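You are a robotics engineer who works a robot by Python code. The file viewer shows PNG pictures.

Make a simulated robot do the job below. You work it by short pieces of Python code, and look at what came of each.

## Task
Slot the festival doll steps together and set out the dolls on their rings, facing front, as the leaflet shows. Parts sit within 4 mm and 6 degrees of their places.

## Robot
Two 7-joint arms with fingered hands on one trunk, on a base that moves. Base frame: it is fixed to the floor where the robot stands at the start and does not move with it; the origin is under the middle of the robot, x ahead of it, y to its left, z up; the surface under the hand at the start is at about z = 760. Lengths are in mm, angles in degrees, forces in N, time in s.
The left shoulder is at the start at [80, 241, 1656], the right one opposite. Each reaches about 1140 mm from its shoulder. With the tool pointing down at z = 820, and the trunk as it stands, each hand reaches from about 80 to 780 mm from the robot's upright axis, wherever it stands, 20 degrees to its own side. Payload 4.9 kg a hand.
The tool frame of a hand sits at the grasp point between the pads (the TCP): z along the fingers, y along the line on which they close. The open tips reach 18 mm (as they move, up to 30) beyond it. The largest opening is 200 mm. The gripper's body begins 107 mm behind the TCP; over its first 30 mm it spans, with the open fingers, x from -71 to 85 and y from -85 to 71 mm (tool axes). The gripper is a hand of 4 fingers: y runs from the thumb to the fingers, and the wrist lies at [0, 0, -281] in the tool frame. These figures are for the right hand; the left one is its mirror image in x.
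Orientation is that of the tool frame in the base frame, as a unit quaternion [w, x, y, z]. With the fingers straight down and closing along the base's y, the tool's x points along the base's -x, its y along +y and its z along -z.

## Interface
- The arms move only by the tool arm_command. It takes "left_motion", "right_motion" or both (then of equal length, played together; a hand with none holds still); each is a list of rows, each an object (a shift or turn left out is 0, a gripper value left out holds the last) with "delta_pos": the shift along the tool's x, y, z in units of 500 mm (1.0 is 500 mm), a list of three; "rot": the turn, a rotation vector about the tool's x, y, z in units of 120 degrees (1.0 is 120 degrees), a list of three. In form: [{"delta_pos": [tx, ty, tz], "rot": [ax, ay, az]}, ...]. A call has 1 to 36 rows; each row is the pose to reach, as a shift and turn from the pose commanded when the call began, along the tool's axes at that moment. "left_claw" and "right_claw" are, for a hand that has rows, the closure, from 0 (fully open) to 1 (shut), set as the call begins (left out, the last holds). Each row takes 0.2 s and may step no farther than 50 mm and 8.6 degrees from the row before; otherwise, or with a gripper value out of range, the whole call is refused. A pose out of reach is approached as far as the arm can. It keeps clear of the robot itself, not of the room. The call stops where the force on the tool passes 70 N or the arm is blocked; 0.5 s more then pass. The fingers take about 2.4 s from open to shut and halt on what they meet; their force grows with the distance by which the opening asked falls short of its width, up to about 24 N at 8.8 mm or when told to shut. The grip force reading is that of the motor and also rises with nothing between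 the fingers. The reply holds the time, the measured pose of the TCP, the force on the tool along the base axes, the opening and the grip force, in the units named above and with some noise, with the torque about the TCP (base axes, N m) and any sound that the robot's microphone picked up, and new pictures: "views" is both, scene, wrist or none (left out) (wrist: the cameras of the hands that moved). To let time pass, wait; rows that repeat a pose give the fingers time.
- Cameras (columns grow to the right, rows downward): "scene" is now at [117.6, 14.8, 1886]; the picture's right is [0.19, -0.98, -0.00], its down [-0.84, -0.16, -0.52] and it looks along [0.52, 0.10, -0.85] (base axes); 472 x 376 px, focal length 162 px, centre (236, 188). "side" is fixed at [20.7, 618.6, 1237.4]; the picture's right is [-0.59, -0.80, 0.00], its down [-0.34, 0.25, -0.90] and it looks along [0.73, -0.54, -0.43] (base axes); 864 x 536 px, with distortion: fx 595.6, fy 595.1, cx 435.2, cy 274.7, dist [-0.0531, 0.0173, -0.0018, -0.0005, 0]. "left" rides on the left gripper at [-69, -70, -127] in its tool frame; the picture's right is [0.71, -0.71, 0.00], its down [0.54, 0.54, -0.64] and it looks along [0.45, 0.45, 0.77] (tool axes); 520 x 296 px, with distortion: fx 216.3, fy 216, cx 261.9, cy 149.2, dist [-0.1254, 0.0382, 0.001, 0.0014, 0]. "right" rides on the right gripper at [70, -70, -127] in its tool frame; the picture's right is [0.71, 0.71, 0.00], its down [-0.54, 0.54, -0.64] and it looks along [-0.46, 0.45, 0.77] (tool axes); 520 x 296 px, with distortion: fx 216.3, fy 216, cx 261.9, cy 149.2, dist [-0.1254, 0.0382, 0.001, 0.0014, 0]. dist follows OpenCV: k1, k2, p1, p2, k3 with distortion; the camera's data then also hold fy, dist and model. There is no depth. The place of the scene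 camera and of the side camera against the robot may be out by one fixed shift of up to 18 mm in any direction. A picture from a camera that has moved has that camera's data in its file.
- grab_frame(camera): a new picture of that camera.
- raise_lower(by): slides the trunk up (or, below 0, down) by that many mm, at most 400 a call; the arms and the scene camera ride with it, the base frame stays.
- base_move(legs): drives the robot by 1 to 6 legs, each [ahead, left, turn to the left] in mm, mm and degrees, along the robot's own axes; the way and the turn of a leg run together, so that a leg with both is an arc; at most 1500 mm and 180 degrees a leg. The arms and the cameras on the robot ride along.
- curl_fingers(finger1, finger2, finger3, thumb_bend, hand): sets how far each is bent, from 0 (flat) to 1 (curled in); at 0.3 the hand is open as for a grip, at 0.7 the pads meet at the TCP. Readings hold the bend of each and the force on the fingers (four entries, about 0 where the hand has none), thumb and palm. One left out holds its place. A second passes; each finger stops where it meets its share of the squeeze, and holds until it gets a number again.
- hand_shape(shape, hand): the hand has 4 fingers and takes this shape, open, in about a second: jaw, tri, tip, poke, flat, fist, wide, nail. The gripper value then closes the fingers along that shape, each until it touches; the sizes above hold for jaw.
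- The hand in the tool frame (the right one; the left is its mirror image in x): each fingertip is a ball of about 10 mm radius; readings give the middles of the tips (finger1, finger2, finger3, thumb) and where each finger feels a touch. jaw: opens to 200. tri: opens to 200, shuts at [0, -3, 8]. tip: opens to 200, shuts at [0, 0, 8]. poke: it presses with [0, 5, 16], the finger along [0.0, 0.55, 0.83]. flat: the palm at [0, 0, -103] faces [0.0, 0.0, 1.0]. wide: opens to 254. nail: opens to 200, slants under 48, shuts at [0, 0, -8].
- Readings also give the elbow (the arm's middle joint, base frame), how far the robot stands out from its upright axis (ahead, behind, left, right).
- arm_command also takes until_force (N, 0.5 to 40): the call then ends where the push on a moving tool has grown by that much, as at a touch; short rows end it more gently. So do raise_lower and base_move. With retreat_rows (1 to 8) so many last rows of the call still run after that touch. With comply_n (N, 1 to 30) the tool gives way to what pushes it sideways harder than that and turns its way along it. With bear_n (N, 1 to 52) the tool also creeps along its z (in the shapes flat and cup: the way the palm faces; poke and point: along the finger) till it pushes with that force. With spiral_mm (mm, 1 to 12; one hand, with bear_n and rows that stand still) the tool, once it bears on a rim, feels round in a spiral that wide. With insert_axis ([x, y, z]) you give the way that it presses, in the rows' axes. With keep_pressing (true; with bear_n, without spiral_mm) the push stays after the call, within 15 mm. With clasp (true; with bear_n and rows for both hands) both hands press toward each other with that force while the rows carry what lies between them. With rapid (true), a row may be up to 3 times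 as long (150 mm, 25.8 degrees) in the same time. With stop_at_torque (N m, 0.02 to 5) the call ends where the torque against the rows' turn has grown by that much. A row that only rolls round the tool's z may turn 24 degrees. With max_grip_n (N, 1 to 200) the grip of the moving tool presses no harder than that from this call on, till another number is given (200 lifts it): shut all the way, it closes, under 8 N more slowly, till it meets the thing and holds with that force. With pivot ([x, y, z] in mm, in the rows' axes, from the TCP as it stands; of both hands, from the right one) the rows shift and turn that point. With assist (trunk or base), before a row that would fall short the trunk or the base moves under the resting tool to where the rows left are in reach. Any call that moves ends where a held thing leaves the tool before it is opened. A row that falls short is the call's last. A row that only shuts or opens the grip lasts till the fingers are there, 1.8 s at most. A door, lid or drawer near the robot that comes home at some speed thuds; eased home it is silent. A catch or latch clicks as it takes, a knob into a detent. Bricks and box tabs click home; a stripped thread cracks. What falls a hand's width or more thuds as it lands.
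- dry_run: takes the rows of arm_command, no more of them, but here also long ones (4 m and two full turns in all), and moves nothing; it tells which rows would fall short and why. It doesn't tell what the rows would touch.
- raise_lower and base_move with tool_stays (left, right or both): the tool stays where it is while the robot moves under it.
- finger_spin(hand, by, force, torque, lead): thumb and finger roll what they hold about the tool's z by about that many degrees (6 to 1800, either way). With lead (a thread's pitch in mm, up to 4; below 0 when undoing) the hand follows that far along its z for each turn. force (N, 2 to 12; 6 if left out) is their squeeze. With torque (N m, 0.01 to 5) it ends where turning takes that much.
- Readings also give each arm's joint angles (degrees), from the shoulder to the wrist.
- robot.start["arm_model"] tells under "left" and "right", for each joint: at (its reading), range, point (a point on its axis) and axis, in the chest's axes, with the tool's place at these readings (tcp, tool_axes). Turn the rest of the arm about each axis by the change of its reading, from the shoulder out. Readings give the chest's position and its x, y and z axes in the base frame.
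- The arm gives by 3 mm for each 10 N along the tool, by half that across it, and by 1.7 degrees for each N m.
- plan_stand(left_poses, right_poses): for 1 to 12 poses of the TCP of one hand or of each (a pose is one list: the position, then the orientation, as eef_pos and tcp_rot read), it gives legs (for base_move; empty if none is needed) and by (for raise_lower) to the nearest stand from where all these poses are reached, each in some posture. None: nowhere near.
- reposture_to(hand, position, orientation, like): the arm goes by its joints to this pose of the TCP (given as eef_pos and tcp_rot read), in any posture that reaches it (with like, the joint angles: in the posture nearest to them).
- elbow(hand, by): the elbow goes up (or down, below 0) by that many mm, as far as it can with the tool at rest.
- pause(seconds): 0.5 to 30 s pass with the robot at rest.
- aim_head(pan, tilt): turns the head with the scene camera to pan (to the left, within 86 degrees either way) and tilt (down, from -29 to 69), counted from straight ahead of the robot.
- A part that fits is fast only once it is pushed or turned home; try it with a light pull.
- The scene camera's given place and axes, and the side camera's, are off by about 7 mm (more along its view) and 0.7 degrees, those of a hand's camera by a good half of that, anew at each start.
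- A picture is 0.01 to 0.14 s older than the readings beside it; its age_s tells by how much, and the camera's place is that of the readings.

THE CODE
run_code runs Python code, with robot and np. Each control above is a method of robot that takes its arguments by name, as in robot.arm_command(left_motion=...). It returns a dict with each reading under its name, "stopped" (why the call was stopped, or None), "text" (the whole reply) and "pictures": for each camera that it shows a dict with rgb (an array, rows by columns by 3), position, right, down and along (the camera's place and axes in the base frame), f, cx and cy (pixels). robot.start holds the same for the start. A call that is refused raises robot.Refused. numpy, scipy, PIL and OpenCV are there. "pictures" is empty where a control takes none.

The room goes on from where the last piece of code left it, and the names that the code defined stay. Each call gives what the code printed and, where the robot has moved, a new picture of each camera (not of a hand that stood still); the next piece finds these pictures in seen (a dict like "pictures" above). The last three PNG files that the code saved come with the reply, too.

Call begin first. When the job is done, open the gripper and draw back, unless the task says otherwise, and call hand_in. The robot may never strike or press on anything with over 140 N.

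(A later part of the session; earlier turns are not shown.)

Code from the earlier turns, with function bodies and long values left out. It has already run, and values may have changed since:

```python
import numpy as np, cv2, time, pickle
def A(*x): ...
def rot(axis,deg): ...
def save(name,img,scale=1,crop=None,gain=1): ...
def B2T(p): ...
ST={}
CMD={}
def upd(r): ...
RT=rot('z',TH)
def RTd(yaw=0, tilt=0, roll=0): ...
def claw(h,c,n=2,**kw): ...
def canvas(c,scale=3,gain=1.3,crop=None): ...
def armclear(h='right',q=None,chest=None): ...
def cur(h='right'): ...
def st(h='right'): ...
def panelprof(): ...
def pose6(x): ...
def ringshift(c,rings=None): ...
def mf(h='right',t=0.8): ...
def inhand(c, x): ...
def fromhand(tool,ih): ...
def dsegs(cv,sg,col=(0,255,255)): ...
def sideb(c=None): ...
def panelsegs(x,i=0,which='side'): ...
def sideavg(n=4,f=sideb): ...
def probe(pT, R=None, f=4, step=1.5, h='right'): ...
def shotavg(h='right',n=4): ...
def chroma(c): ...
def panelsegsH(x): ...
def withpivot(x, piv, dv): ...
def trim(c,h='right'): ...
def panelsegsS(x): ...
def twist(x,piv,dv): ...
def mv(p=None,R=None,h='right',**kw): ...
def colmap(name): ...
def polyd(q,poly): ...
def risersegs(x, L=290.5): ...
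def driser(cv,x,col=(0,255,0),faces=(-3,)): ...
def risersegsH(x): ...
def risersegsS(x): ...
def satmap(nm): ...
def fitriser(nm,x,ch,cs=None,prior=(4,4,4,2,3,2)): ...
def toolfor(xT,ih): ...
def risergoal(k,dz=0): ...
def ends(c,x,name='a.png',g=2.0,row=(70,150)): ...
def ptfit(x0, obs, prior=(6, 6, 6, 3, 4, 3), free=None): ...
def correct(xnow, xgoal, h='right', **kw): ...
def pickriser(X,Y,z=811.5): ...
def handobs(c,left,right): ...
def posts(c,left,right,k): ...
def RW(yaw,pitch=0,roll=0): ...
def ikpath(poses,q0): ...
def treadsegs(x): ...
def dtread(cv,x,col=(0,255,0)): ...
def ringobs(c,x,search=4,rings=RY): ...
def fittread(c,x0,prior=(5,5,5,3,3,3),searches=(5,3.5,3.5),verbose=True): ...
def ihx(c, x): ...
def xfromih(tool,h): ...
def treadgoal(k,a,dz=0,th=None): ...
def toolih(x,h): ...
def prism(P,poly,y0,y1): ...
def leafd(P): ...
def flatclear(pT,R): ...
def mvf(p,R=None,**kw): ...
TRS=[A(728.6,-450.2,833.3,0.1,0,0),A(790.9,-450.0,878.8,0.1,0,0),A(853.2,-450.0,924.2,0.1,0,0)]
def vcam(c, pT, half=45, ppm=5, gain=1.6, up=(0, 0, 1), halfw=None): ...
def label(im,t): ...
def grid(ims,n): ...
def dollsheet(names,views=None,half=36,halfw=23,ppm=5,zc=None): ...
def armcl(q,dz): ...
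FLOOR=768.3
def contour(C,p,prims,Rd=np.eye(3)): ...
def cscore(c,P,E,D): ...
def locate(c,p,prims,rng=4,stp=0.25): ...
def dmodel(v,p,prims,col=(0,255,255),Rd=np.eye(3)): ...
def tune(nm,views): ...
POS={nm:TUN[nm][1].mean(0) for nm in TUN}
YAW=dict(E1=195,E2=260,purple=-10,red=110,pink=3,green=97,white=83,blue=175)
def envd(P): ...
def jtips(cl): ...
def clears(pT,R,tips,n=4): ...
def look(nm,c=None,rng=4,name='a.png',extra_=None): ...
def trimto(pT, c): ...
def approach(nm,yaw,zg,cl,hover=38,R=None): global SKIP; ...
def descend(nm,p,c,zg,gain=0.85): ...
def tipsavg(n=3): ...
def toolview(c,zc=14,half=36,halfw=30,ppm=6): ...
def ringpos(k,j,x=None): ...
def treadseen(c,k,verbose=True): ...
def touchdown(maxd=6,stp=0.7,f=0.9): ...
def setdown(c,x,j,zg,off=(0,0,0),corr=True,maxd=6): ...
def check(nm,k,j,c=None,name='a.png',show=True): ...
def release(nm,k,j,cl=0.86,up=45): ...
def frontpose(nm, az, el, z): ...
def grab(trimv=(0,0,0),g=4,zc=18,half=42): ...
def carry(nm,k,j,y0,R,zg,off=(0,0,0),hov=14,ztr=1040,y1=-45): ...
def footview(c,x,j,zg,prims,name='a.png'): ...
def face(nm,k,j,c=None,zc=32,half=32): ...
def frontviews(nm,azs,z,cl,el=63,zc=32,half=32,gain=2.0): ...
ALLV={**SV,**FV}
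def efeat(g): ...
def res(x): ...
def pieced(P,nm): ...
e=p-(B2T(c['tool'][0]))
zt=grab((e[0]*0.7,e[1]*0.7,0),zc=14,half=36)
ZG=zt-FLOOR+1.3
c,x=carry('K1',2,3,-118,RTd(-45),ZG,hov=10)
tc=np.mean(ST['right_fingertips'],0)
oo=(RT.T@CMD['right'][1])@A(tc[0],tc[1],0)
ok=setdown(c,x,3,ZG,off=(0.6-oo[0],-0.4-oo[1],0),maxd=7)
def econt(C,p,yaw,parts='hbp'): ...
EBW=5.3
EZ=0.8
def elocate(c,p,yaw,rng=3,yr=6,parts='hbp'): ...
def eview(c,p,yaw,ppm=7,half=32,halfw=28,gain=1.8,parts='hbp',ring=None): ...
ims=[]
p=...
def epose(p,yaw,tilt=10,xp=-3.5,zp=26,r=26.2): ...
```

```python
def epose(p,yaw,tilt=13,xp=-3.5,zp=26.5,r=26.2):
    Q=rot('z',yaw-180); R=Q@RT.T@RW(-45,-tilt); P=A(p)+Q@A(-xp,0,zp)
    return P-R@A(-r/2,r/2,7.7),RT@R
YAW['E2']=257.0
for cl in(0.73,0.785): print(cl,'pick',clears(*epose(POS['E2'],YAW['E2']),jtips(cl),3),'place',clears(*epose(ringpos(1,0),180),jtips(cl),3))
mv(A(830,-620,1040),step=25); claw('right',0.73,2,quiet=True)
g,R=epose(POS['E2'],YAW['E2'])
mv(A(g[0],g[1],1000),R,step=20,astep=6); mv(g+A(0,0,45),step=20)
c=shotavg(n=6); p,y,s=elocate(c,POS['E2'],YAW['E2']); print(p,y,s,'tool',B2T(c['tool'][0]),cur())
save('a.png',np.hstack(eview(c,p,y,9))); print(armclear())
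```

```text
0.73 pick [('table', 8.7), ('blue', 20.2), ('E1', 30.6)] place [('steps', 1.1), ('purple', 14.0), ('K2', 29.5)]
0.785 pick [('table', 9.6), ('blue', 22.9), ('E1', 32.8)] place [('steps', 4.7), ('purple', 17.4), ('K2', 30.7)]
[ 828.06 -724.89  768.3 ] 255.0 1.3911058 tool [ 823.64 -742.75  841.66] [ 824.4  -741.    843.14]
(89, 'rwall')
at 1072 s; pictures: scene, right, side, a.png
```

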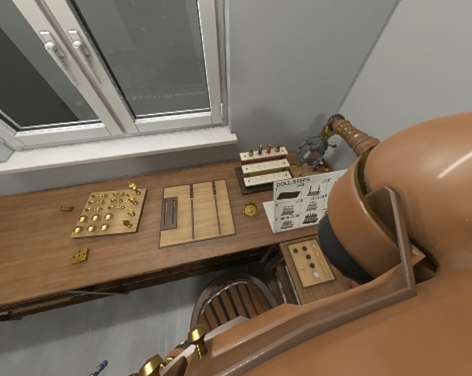

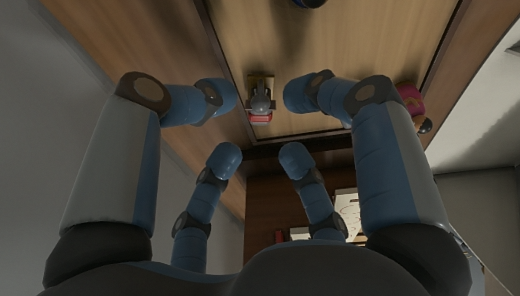

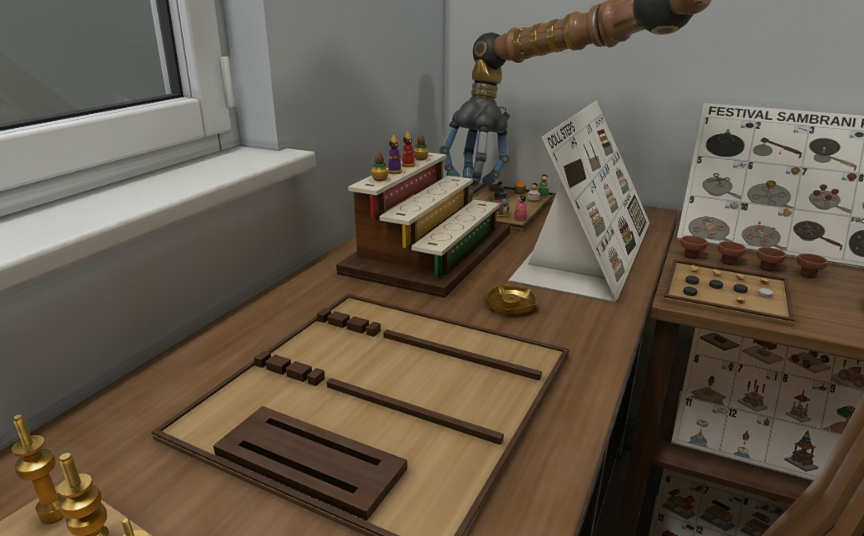

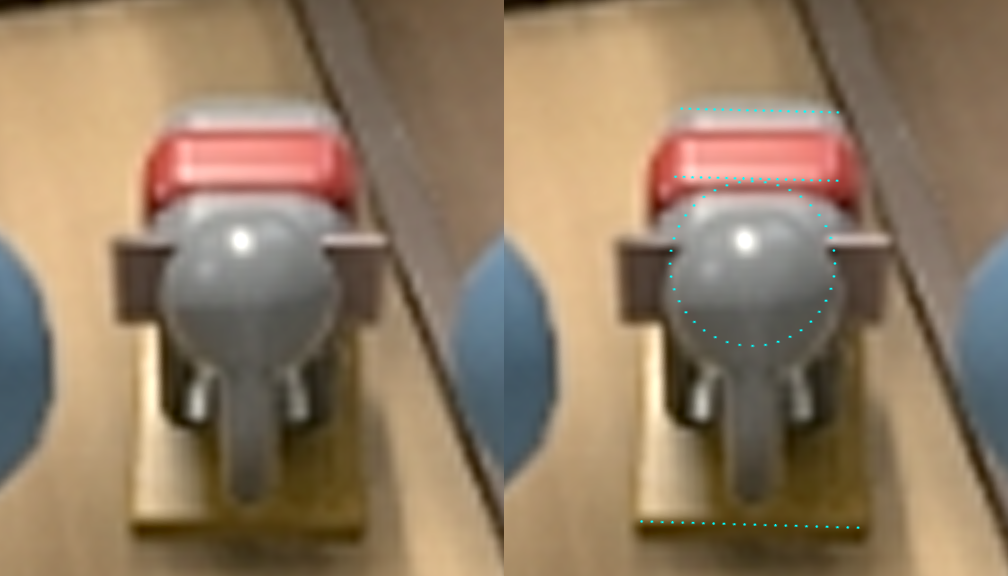

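```python
r=probe(g+A(0,0,1.0),f=3,step=2.0)
c=shotavg(n=6); p,y,s=elocate(c,POS['E2']+A(-0.5,-2.3,0),YAW['E2'],rng=1.5,yr=2); print(p,y,s,'tool',B2T(c['tool'][0]),'want',epose(p,257)[0]); st()
save('a.png',np.hstack(eview(c,p,y,9,halfw=36)))
```

```text
probe free [ 823.64 -740.56  798.5 ] F [ 0.04 -0.36  0.5 ] tq [-0.02  0.03 -0.01] []
[ 826.81 -725.94  768.3 ] 255.5 1.2194839 tool [ 823.51 -740.99  799.12] want [ 823.15 -741.8   798.14]
right t=1077.4 T=[ 823.81 -740.65  798.7 ] F_T=[-0.32 -0.39  0.4 ] w=54.0 gf=0.0 J=[76.1, 66.1, -87.4, 38.3, 86.3, -74.6, -144.0] elbT=[ 446.79 -645.63 1209.8 ] stop=None
   cmd [ 824.4  -741.    799.14] tips [[36.5, -0.2, 7.3], [-0.3, 37.0, 7.0], [-36.2, -0.1, 8.1], [-0.6, -37.1, 7.8]] ff [0.1, 0.1, 0.0, 0.0, 0.0, 0.0] tq [ 0.01 -0.   -0.01] {'right_touch': [[9.1, -1.0, 10.5], [1.3, 10.2, 9.3], [-8.3, 0.4, 8.7], [-0.7, -7.8, 8.5]]}
at 1077 s; pictures: scene, right, side, a.png
```

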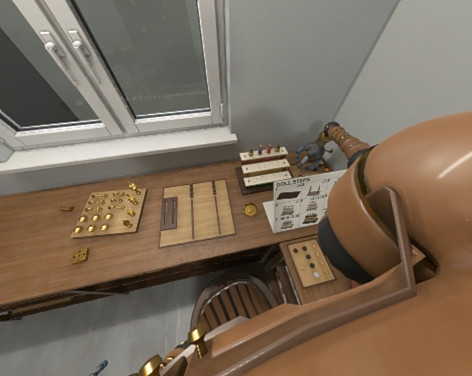

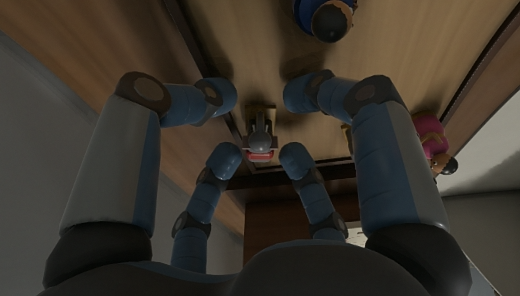

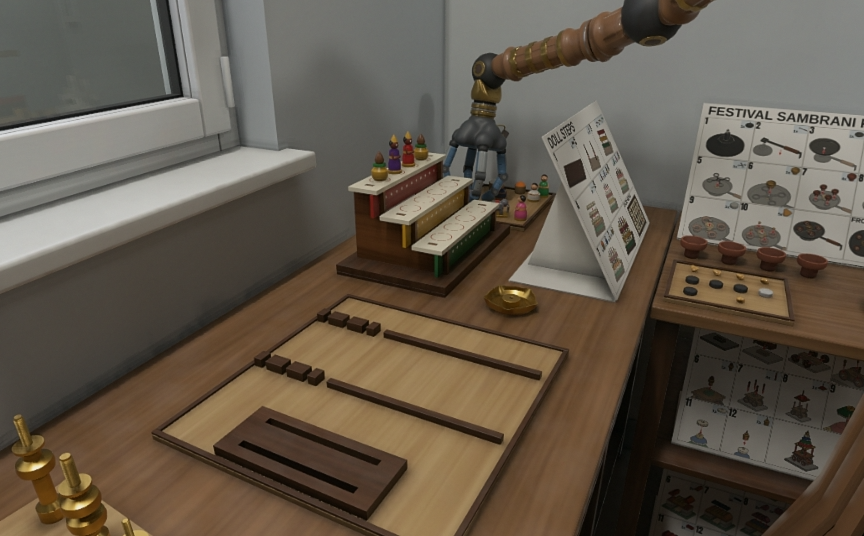

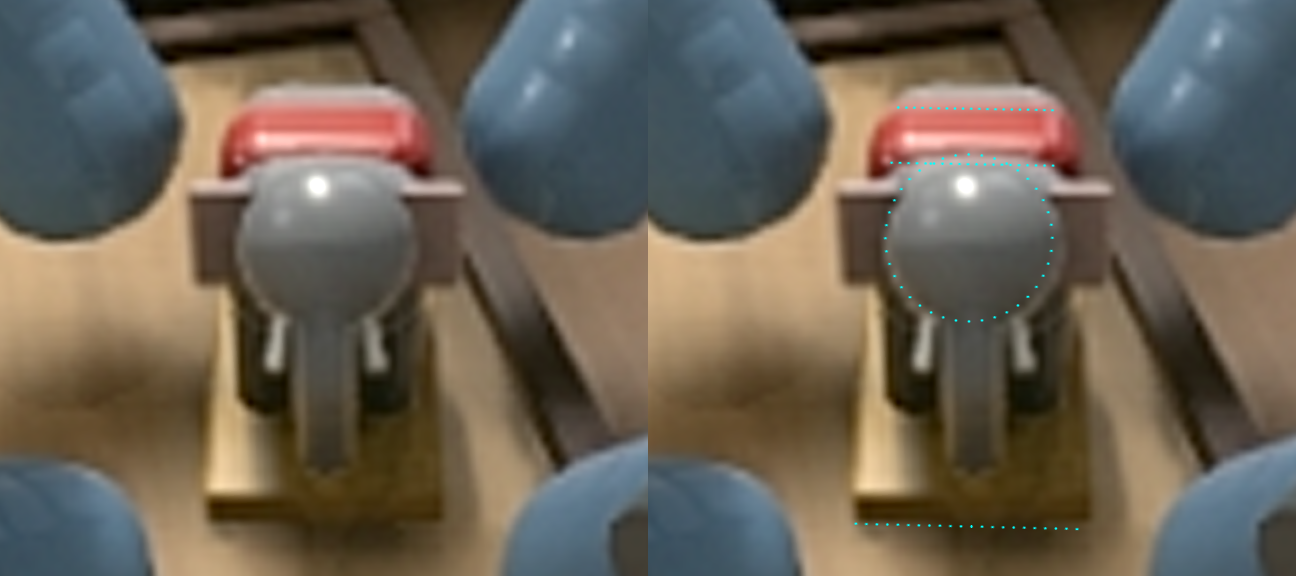

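```python
def tview(c,off=(-9,9,10),half=34,halfw=32,ppm=7,gain=2.0):
    tp,tR=B2T(c['tool'][0]),RT.T@c['tool'][1]
    return vcam(c,tp+tR@A(off),half,ppm,halfw=halfw,gain=gain)['im']
ims=[tview(c)]
for cl in(0.81,0.85):
    claw('right',cl,5,max_grip_n=6,quiet=True); print(cl,ST['right_fingertips'],ST['right_finger forces'],ST['right_gripper_width'],ST['right_finger_force'],ST.get('right_touch'))
    ims.append(tview(shotavg()))
save('a.png',np.hstack(ims))
```

```text
0.81 [[28.2, -0.5, 7.8], [0.4, 30.3, 8.9], [-29.0, 0.6, 9.1], [0.0, -29.3, 8.0]] [0.0, 0.1, 0.1, 0.0, 0.0, 0.0] 37.8 0.1 [[9.1, -1.0, 10.5], [1.3, 10.2, 9.3], [-8.3, 0.4, 8.7], [-0.7, -7.8, 8.5]]
0.85 [[19.0, -0.2, 4.1], [2.6, 23.7, 5.1], [-23.1, -3.1, 6.2], [0.5, -21.9, 4.5]] [0.0, 4.5, 4.6, 0.1, 0.0, 0.0] 35.2 5.6 [None, [-2.0, 18.1, 6.1], [-17.8, 2.4, 5.5], None]
at 1087 s; pictures: scene, right, side, a.png
```

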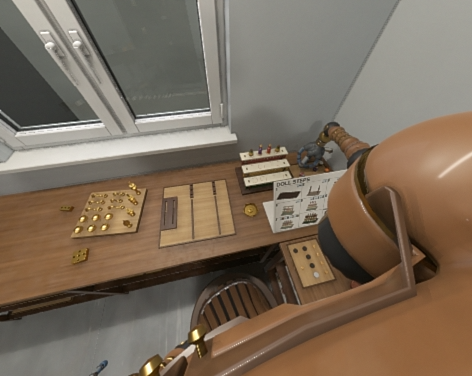

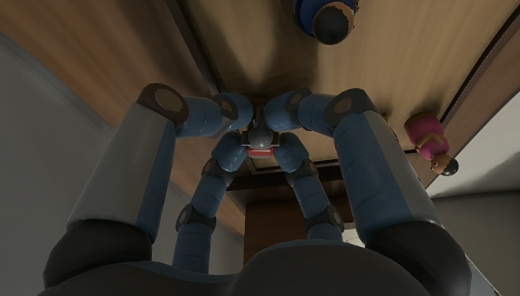

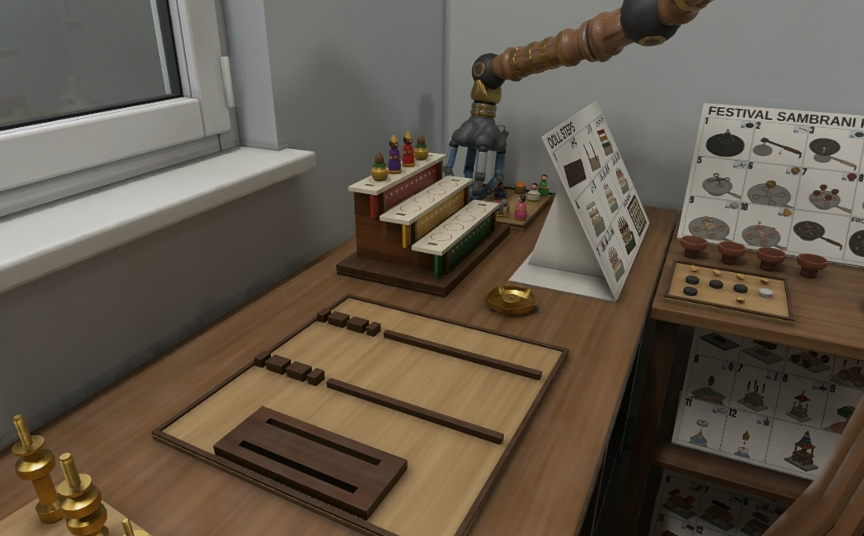

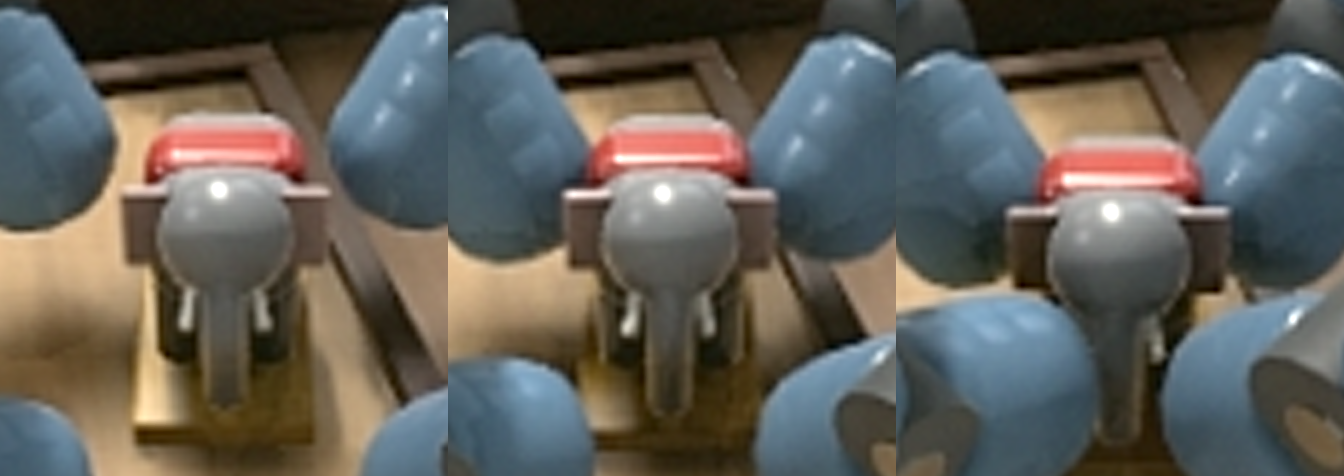

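```python
c1=shotavg(); zt=B2T(c1['tool'][0])[2]; ePick=(B2T(c1['tool'][0]),RT.T@c1['tool'][1]); print(mf())
probe(cur()+A(0,0,12),f=3,step=2); c2=shotavg(); st()
upd(robot.pause(seconds=3)); c3=shotavg(); st()
save('a.png',np.hstack([tview(x) for x in(c1,c2,c3)]))
```

```text
[-0.01 -0.12 -0.2 ]
probe free [ 823.52 -741.63  810.6 ] F [ 0.31 -0.28 -0.8 ] tq [-0.03  0.01 -0.05] []
right t=1090.3 T=[ 823.66 -741.59  810.6 ] F_T=[-0.04  0.36 -0.1 ] w=35.2 gf=6.2 J=[77.1, 66.6, -87.2, 40.3, 85.9, -75.4, -142.9] elbT=[ 443.27 -648.63 1211.2 ] stop=None
   cmd [ 824.4  -741.    811.14] tips [[19.0, -0.2, 4.1], [2.6, 23.7, 5.1], [-23.1, -3.1, 6.2], [0.5, -21.9, 4.5]] ff [0.0, 4.6, 4.5, 0.0, 0.0, 0.1] tq [-0.02  0.05  0.01] {'right_touch': [None, [-1.3, 17.9, 5.3], [-17.6, 1.8, 5.9], None]}
right t=1093.9 T=[ 823.66 -741.59  810.6 ] F_T=[-0.61  0.78 -0.1 ] w=35.2 gf=6.4 J=[77.1, 66.6, -87.2, 40.3, 85.9, -75.4, -142.9] elbT=[ 443.27 -648.63 1211.2 ] stop=None
   cmd [ 824.4  -741.    811.14] tips [[19.0, -0.2, 4.1], [2.6, 23.7, 5.1], [-23.1, -3.1, 6.2], [0.5, -21.9, 4.5]] ff [0.0, 4.4, 4.4, 0.0, 0.0, 0.0] tq [-0.02  0.01  0.02] {'right_touch': [None, [-1.7, 17.3, 5.8], [-18.2, 2.0, 5.3], None]}
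at 1094 s; pictures: scene, right, side, a.png
```

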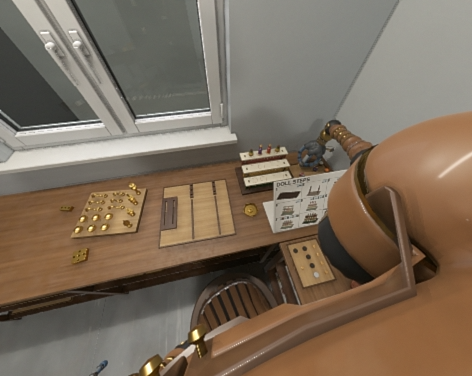

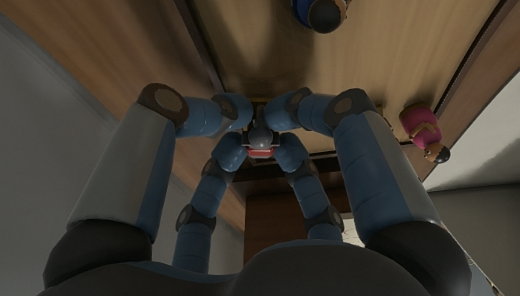

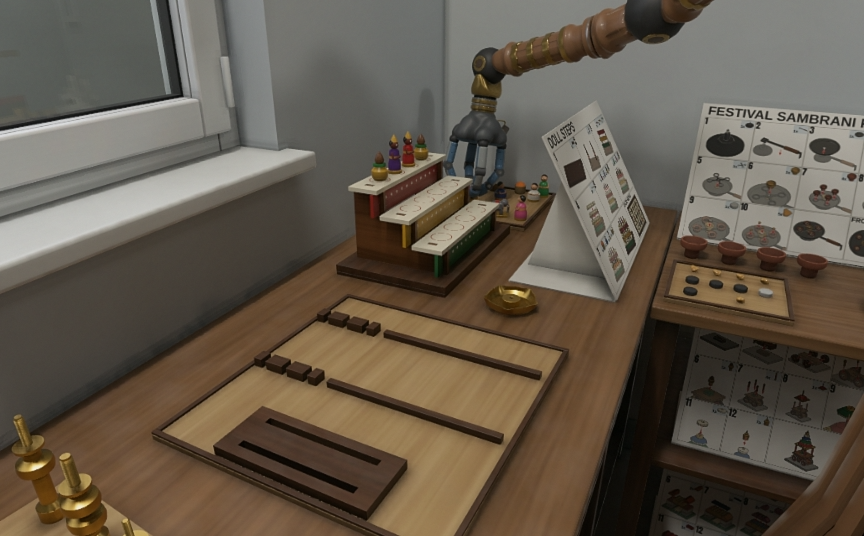

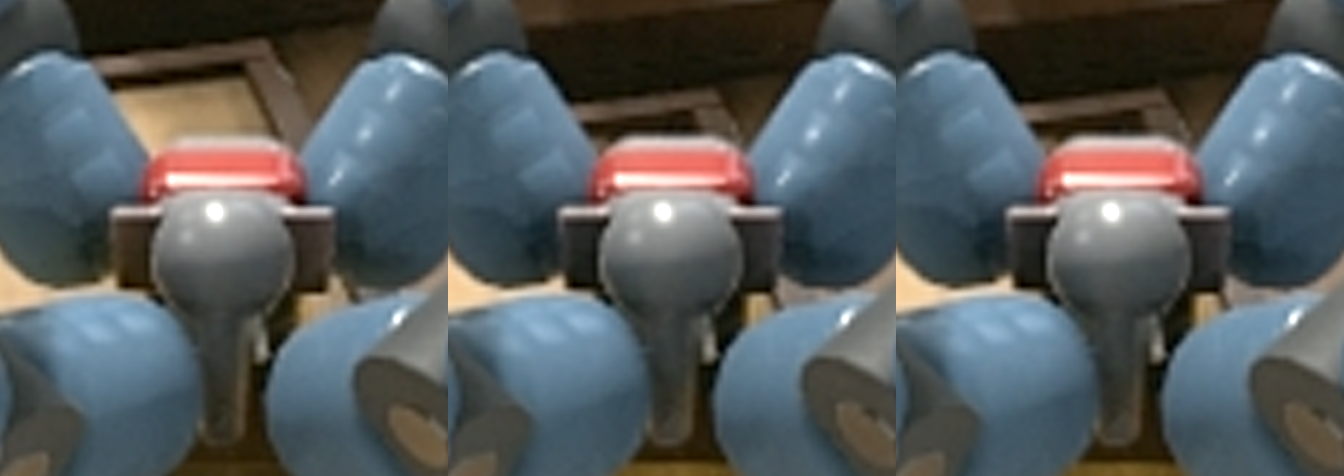

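```python
def carry2(g,R,Rmid,hov,ztr=1000,xl=765):
    p=cur(); mv(A(p[0],p[1],p[2]+25),step=8,check=False); mv(A(p[0],p[1],900),step=20,marg=2)
    mv(A(np.clip(p[0],740,790),np.clip(p[1],-790,-720),960),step=20)
    mv(A(770,-740,ztr),Rmid,step=20,astep=5)
    mv(A(xl,-690,ztr),R,step=20,astep=5)
    mv(A(min(xl,g[0]),g[1],ztr),step=25)
    mv(g+A(0,0,hov+15),step=12,marg=2); mv(g+A(0,0,hov),step=5,marg=1)
g,R=epose(ringpos(1,0),180.1)
carry2(g,R,epose(ringpos(1,0),218)[1],10)
c=shotavg(n=6); x=treadseen(c,1); print('ring',ringpos(1,0,x),'tool',B2T(c['tool'][0]),'want',epose(ringpos(1,0,x),180)[0]); st()
save('a.png',np.hstack(eview(c,ringpos(1,0,x)+A(0,0,10),180,8,half=40,gain=1.4,ring=ringpos(1,0,x))))
s=sideavg(n=8); save('b.png',s,11,crop=(360,140,460,240),gain=1.6)
```

```text
tread [ 791.7  -451.02  878.43   -0.2    -0.21    0.11] [4, 0, 16, 60] res 0.08 0.04
ring [ 791.99 -366.57  878.59] tool [ 772.59 -366.22  916.95] want [ 775.71 -366.57  908.43]
right t=1108.2 T=[ 772.94 -366.02  916.9 ] F_T=[ 0.48 -0.59 -0.2 ] w=34.7 gf=6.4 J=[81.4, 63.4, -97.5, 112.2, 52.6, -85.1, 4.2] elbT=[ 409.86 -655.66 1185.5 ] stop=None
   cmd [ 774.47 -365.58  918.64] tips [[19.0, -0.2, 4.1], [2.6, 23.7, 5.1], [-23.1, -3.1, 6.2], [0.5, -21.9, 4.5]] ff [0.2, 4.2, 4.2, 0.0, 0.0, 0.0] tq [-0.01 -0.03  0.02] {'right_touch': [None, [-2.1, 18.3, 5.7], [-17.9, 1.9, 5.4], None]}
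at 1108 s; pictures: scene, right, side, a.png, b.png
```

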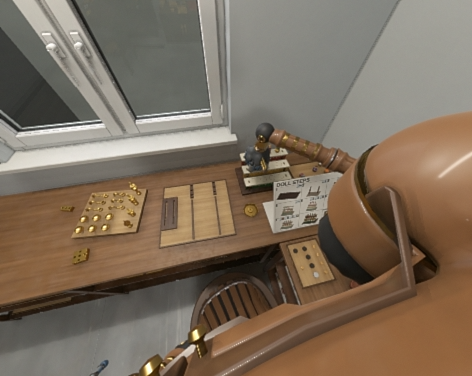

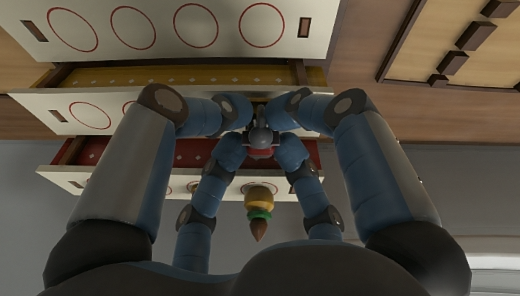

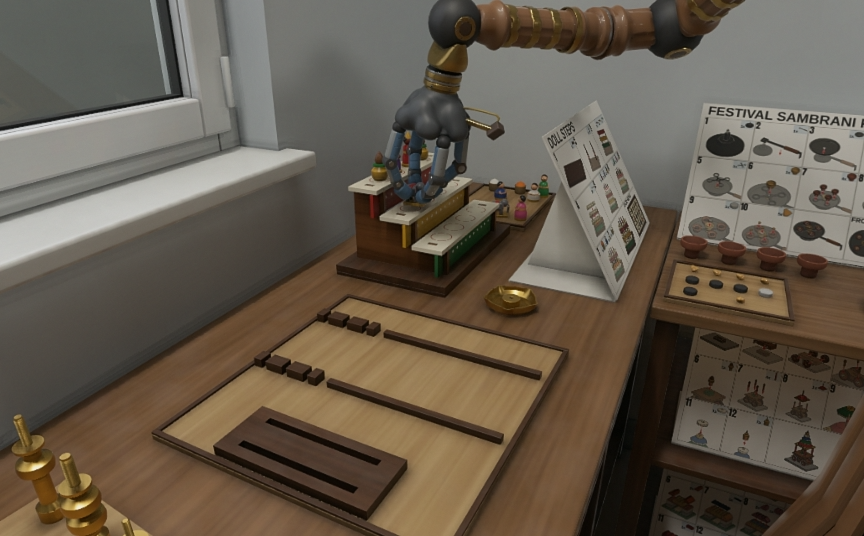

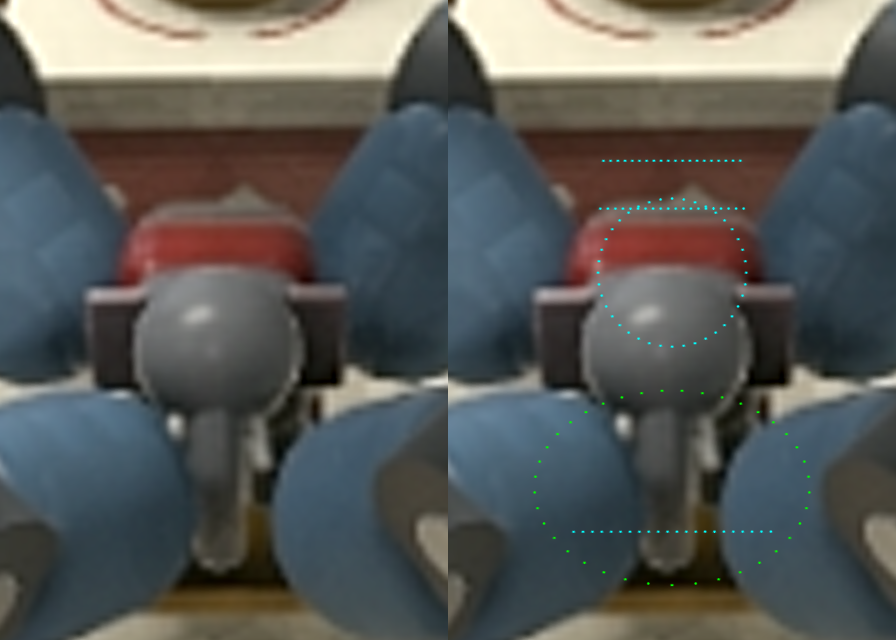

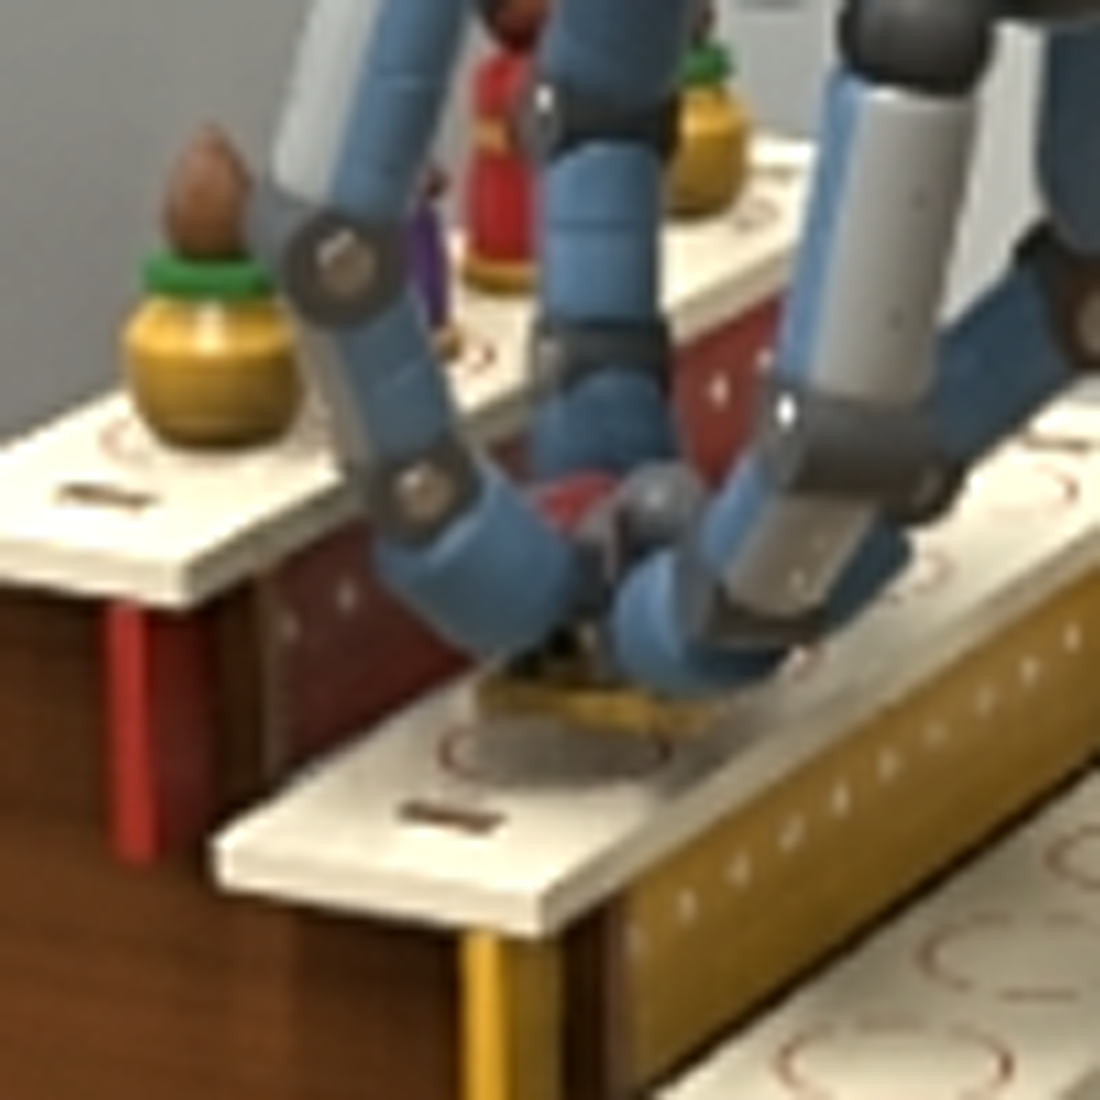

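```python
def treadref(c,k,ref):
    x=treadseen(c,ref); p,R=pose6(x); y=x.copy(); y[:3]=p+R@(TRS[k][:3]-TRS[ref][:3]); return y
x=treadref(c,1,0); rp=ringpos(1,0,x); print(rp)
d=epose(rp,180)[0]-B2T(c['tool'][0]); print(d)
mv(cur()+A(d[0],d[1],0),marg=1); probe(cur()+A(0,0,d[2]+2),f=3,step=1.5)
c1=shotavg(n=6)
claw('right',0.85,5,max_grip_n=3,quiet=True); st()
c=shotavg(n=6); x=treadref(c,1,0); rp=ringpos(1,0,x); print(epose(rp,180)[0]-B2T(c['tool'][0]))
save('a.png',np.hstack([eview(cc,rp+A(0,0,2),180,8,half=40,gain=1.6,ring=rp)[1] for cc in(c1,c)]))
s=sideavg(n=8); save('b.png',s,11,crop=(360,160,460,240),gain=1.6)
```

```text
tread [ 728.71 -451.13  832.89    0.29   -0.33   -0.07] [53, 54, 60, 60] res 0.04 0.01
[ 790.31 -366.11  878.65]
[ 1.44  0.11 -8.46]
probe free [ 774.22 -366.59  910.8 ] F [-0.67  0.24 -0.7 ] tq [ 0.02  0.01 -0.01] []
right t=1111.9 T=[ 774.31 -366.86  910.8 ] F_T=[-0.35  0.41 -0.3 ] w=35.6 gf=3.2 J=[81.3, 63.0, -97.7, 111.5, 52.2, -84.6, 3.9] elbT=[ 408.88 -657.07 1185.5 ] stop=None
   cmd [ 775.91 -365.47  912.17] tips [[21.2, 0.1, 5.5], [1.6, 25.0, 6.9], [-23.4, -2.2, 6.8], [-0.3, -23.7, 6.7]] ff [0.1, 2.7, 2.6, 0.1, 0.1, 0.1] tq [-0.01  0.05  0.01] {'right_touch': [None, [-3.1, 18.6, 7.1], [-18.2, 2.3, 7.2], None]}
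tread [ 728.65 -451.37  832.9     0.33   -0.22   -0.  ] [53, 54, 60, 60] res 0.04 0.0
[-0.26  0.62 -2.59]
at 1113 s; pictures: scene, right, side, a.png, b.png
```

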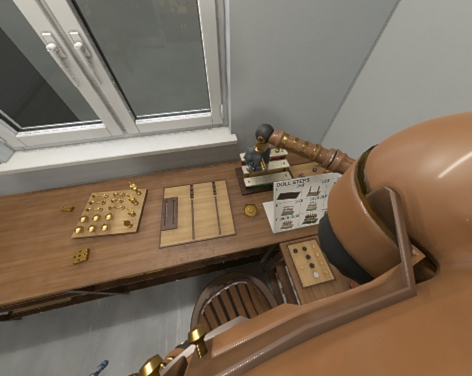

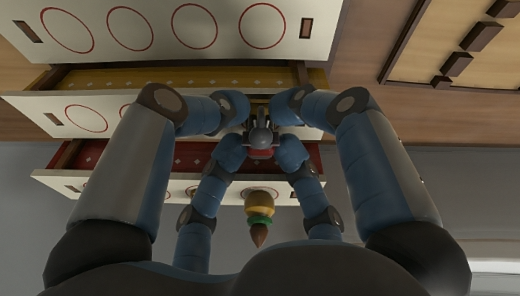

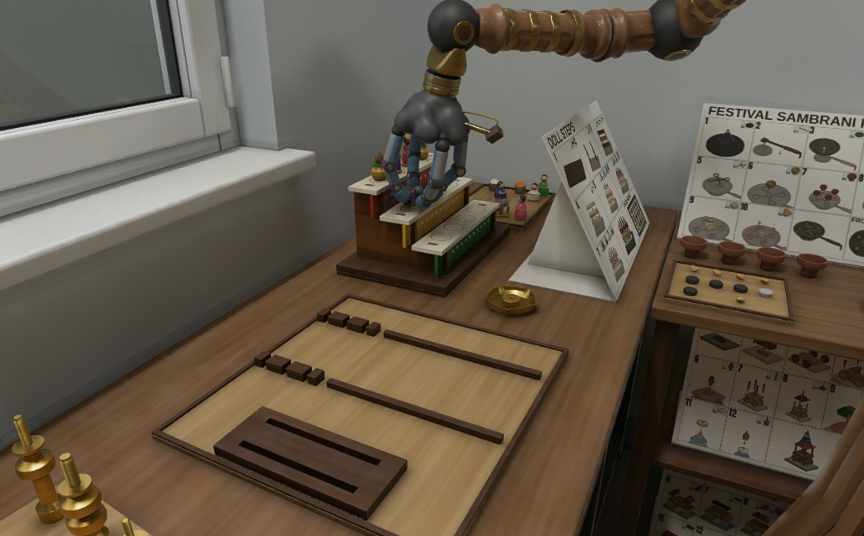

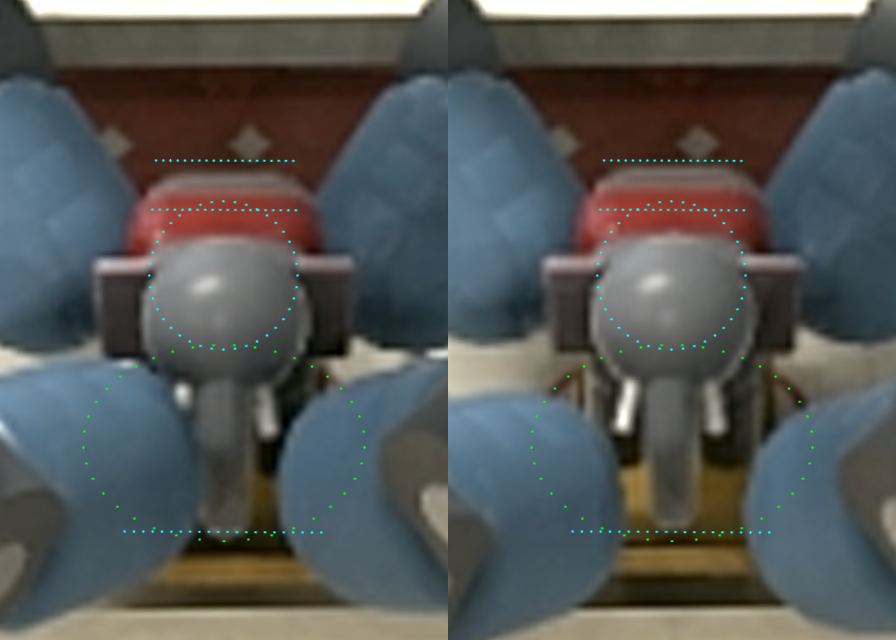

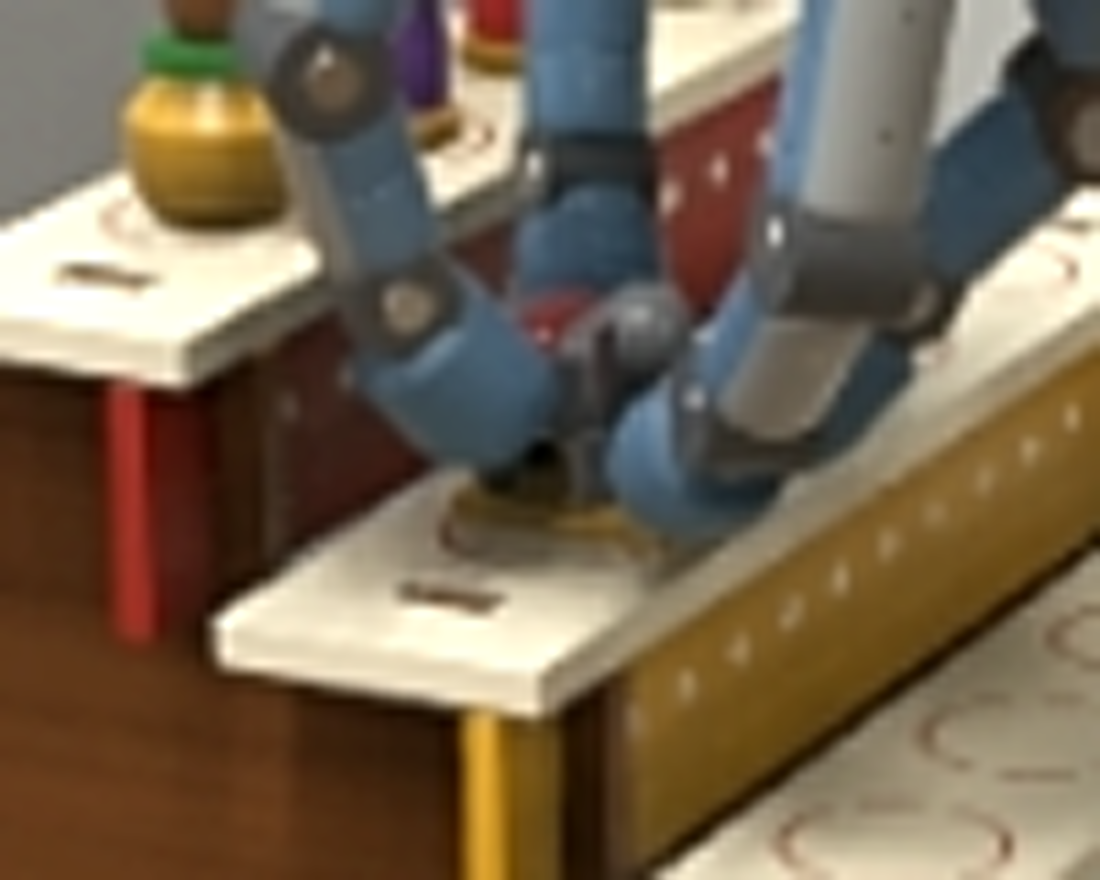

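```python
probe(cur()+A(4,0.4,0),f=3,step=0.7); print(mf(),ST['right_finger forces'],clears(cur(),CMD['right'][1],ST['right_fingertips'],2))
ok=touchdown(9,0.7,0.7)
c=shotavg(n=8); x=treadref(c,1,0); rp=ringpos(1,0,x); print(epose(rp,180)[0]-B2T(c['tool'][0])); st()
print(clears(cur(),CMD['right'][1],ST['right_fingertips'],2),clears(cur(),CMD['right'][1],jtips(0.815),2))
save('a.png',np.hstack(eview(c,rp,180,9,half=40,gain=2.0,ring=rp)))
s=sideavg(n=8); cv=canvas(s,11,1.6,crop=(360,160,460,240)); save('b.png',cv['im'])
```

```text
probe free [ 778.33 -365.03  910.8 ] F [-1.07  0.34 -0.2 ] tq [-0.04  0.03  0.  ] []
[ 0.03  0.12 -0.38] [0.0, 2.5, 2.6, 0.0, 0.0, 0.1] [('steps', 6.4), ('purple', 20.6)]
touch after 4.2 [np.float64(0.3), np.float64(0.1), np.float64(-0.1), np.float64(0.2), np.float64(-0.1), np.float64(1.9)] [-0.57 -0.58  1.88]
tread [ 728.12 -450.49  832.84    0.19   -0.25    0.06] [48, 49, 52, 52] res 0.05 0.0
[-4.59 -0.13  1.59]
right t=1122.6 T=[ 777.53 -365.06  906.7 ] F_T=[-0.47  0.82  1.3 ] w=33.7 gf=3.0 J=[80.8, 63.3, -98.0, 110.6, 52.3, -83.8, 3.9] elbT=[ 411.93 -653.48 1184.7 ] stop=None
   cmd [ 779.91 -365.07  907.97] tips [[23.6, 0.4, 6.9], [1.6, 25.0, 6.9], [-23.8, -2.1, 7.1], [0.2, -24.4, 6.7]] ff [0.0, 2.6, 3.0, 0.0, 0.1, 0.0] tq [-0.03 -0.03  0.02] {'right_touch': [None, [-2.9, 19.0, 7.1], [-18.8, 2.8, 6.6], None]}
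[('steps', 5.9), ('purple', 20.2)] [('steps', 1.2), ('purple', 14.1)]
at 1123 s; pictures: scene, right, side, a.png, b.png
```

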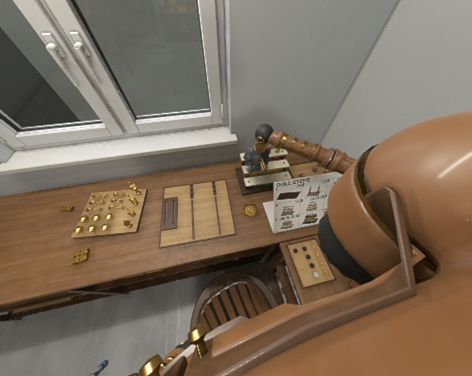

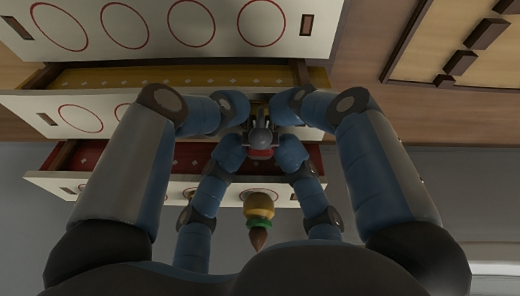

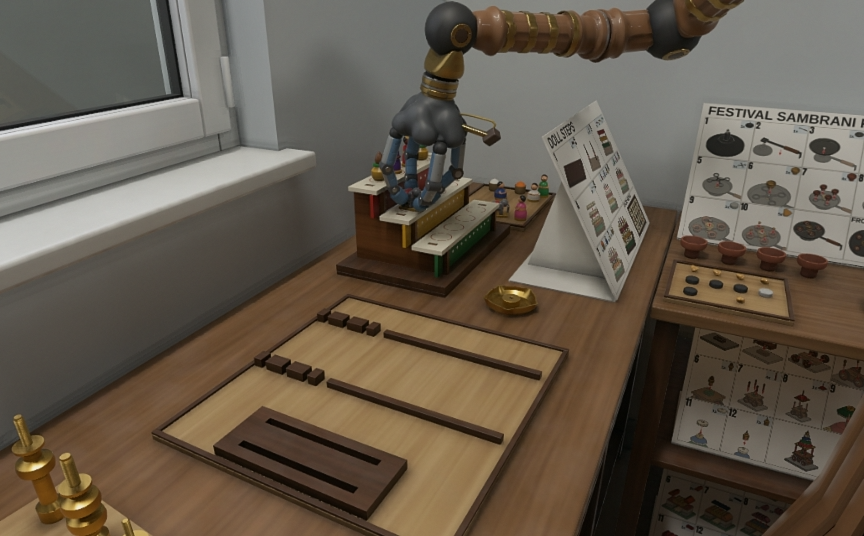

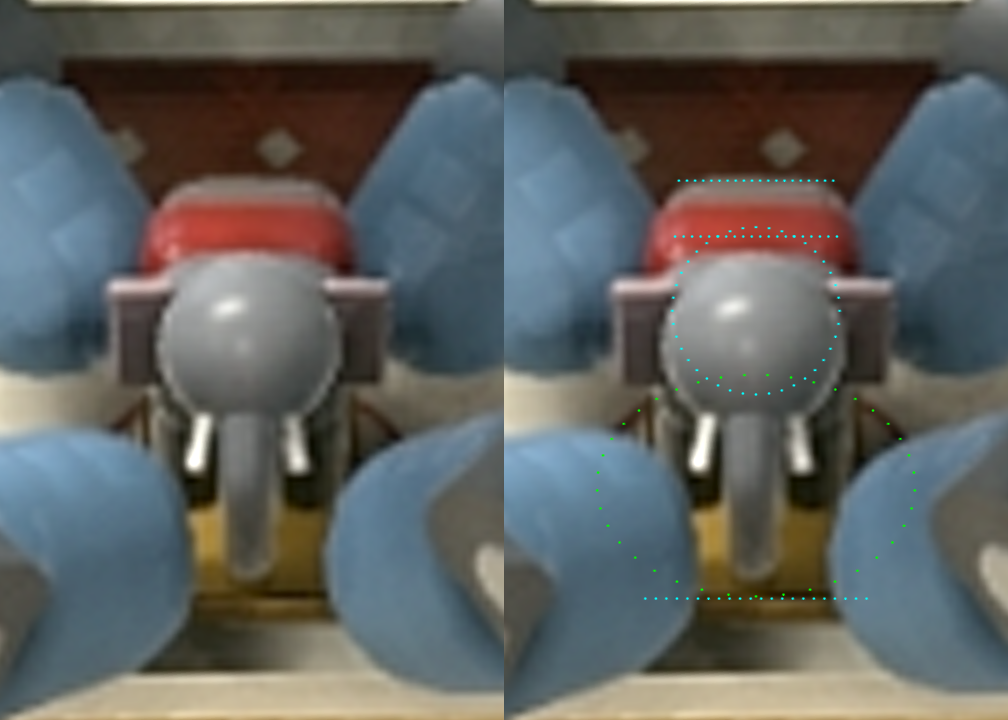

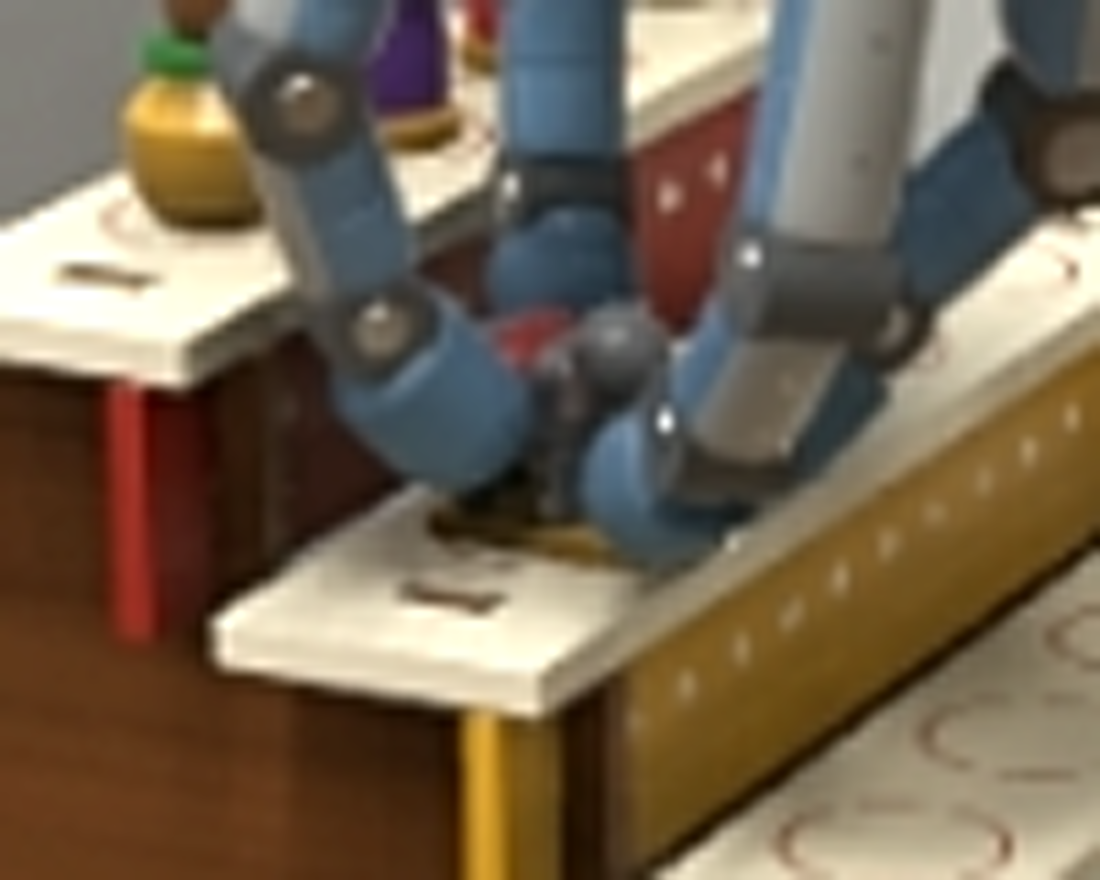

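```python
claw('right',0.812,5,quiet=True); st(); print(mf())
c=shotavg(n=8); x=treadref(c,1,0); rp=ringpos(1,0,x)
save('a.png',np.hstack(eview(c,rp,180,9,half=40,gain=2.0,ring=rp)))
```

```text
right t=1123.8 T=[ 777.57 -364.97  906.3 ] F_T=[0.33 0.84 1.  ] w=37.2 gf=0.1 J=[80.8, 63.3, -98.0, 110.5, 52.3, -83.8, 3.9] elbT=[ 411.93 -653.48 1184.7 ] stop=None
   cmd [ 779.91 -365.07  907.97] tips [[27.6, -0.3, 7.9], [0.2, 28.9, 7.8], [-29.4, -0.5, 8.4], [0.5, -27.3, 8.0]] ff [0.0, 0.0, 0.2, 0.0, 0.0, 0.1] tq [ 0.04 -0.02  0.01] {'right_touch': [None, [-2.9, 19.0, 7.1], [-18.8, 2.8, 6.6], None]}
[-0.22 -0.03  0.2 ]
tread [ 728.14 -450.58  832.98    0.18   -0.2     0.  ] [48, 49, 52, 52] res 0.04 0.0
at 1125 s; pictures: scene, right, side, a.png
```

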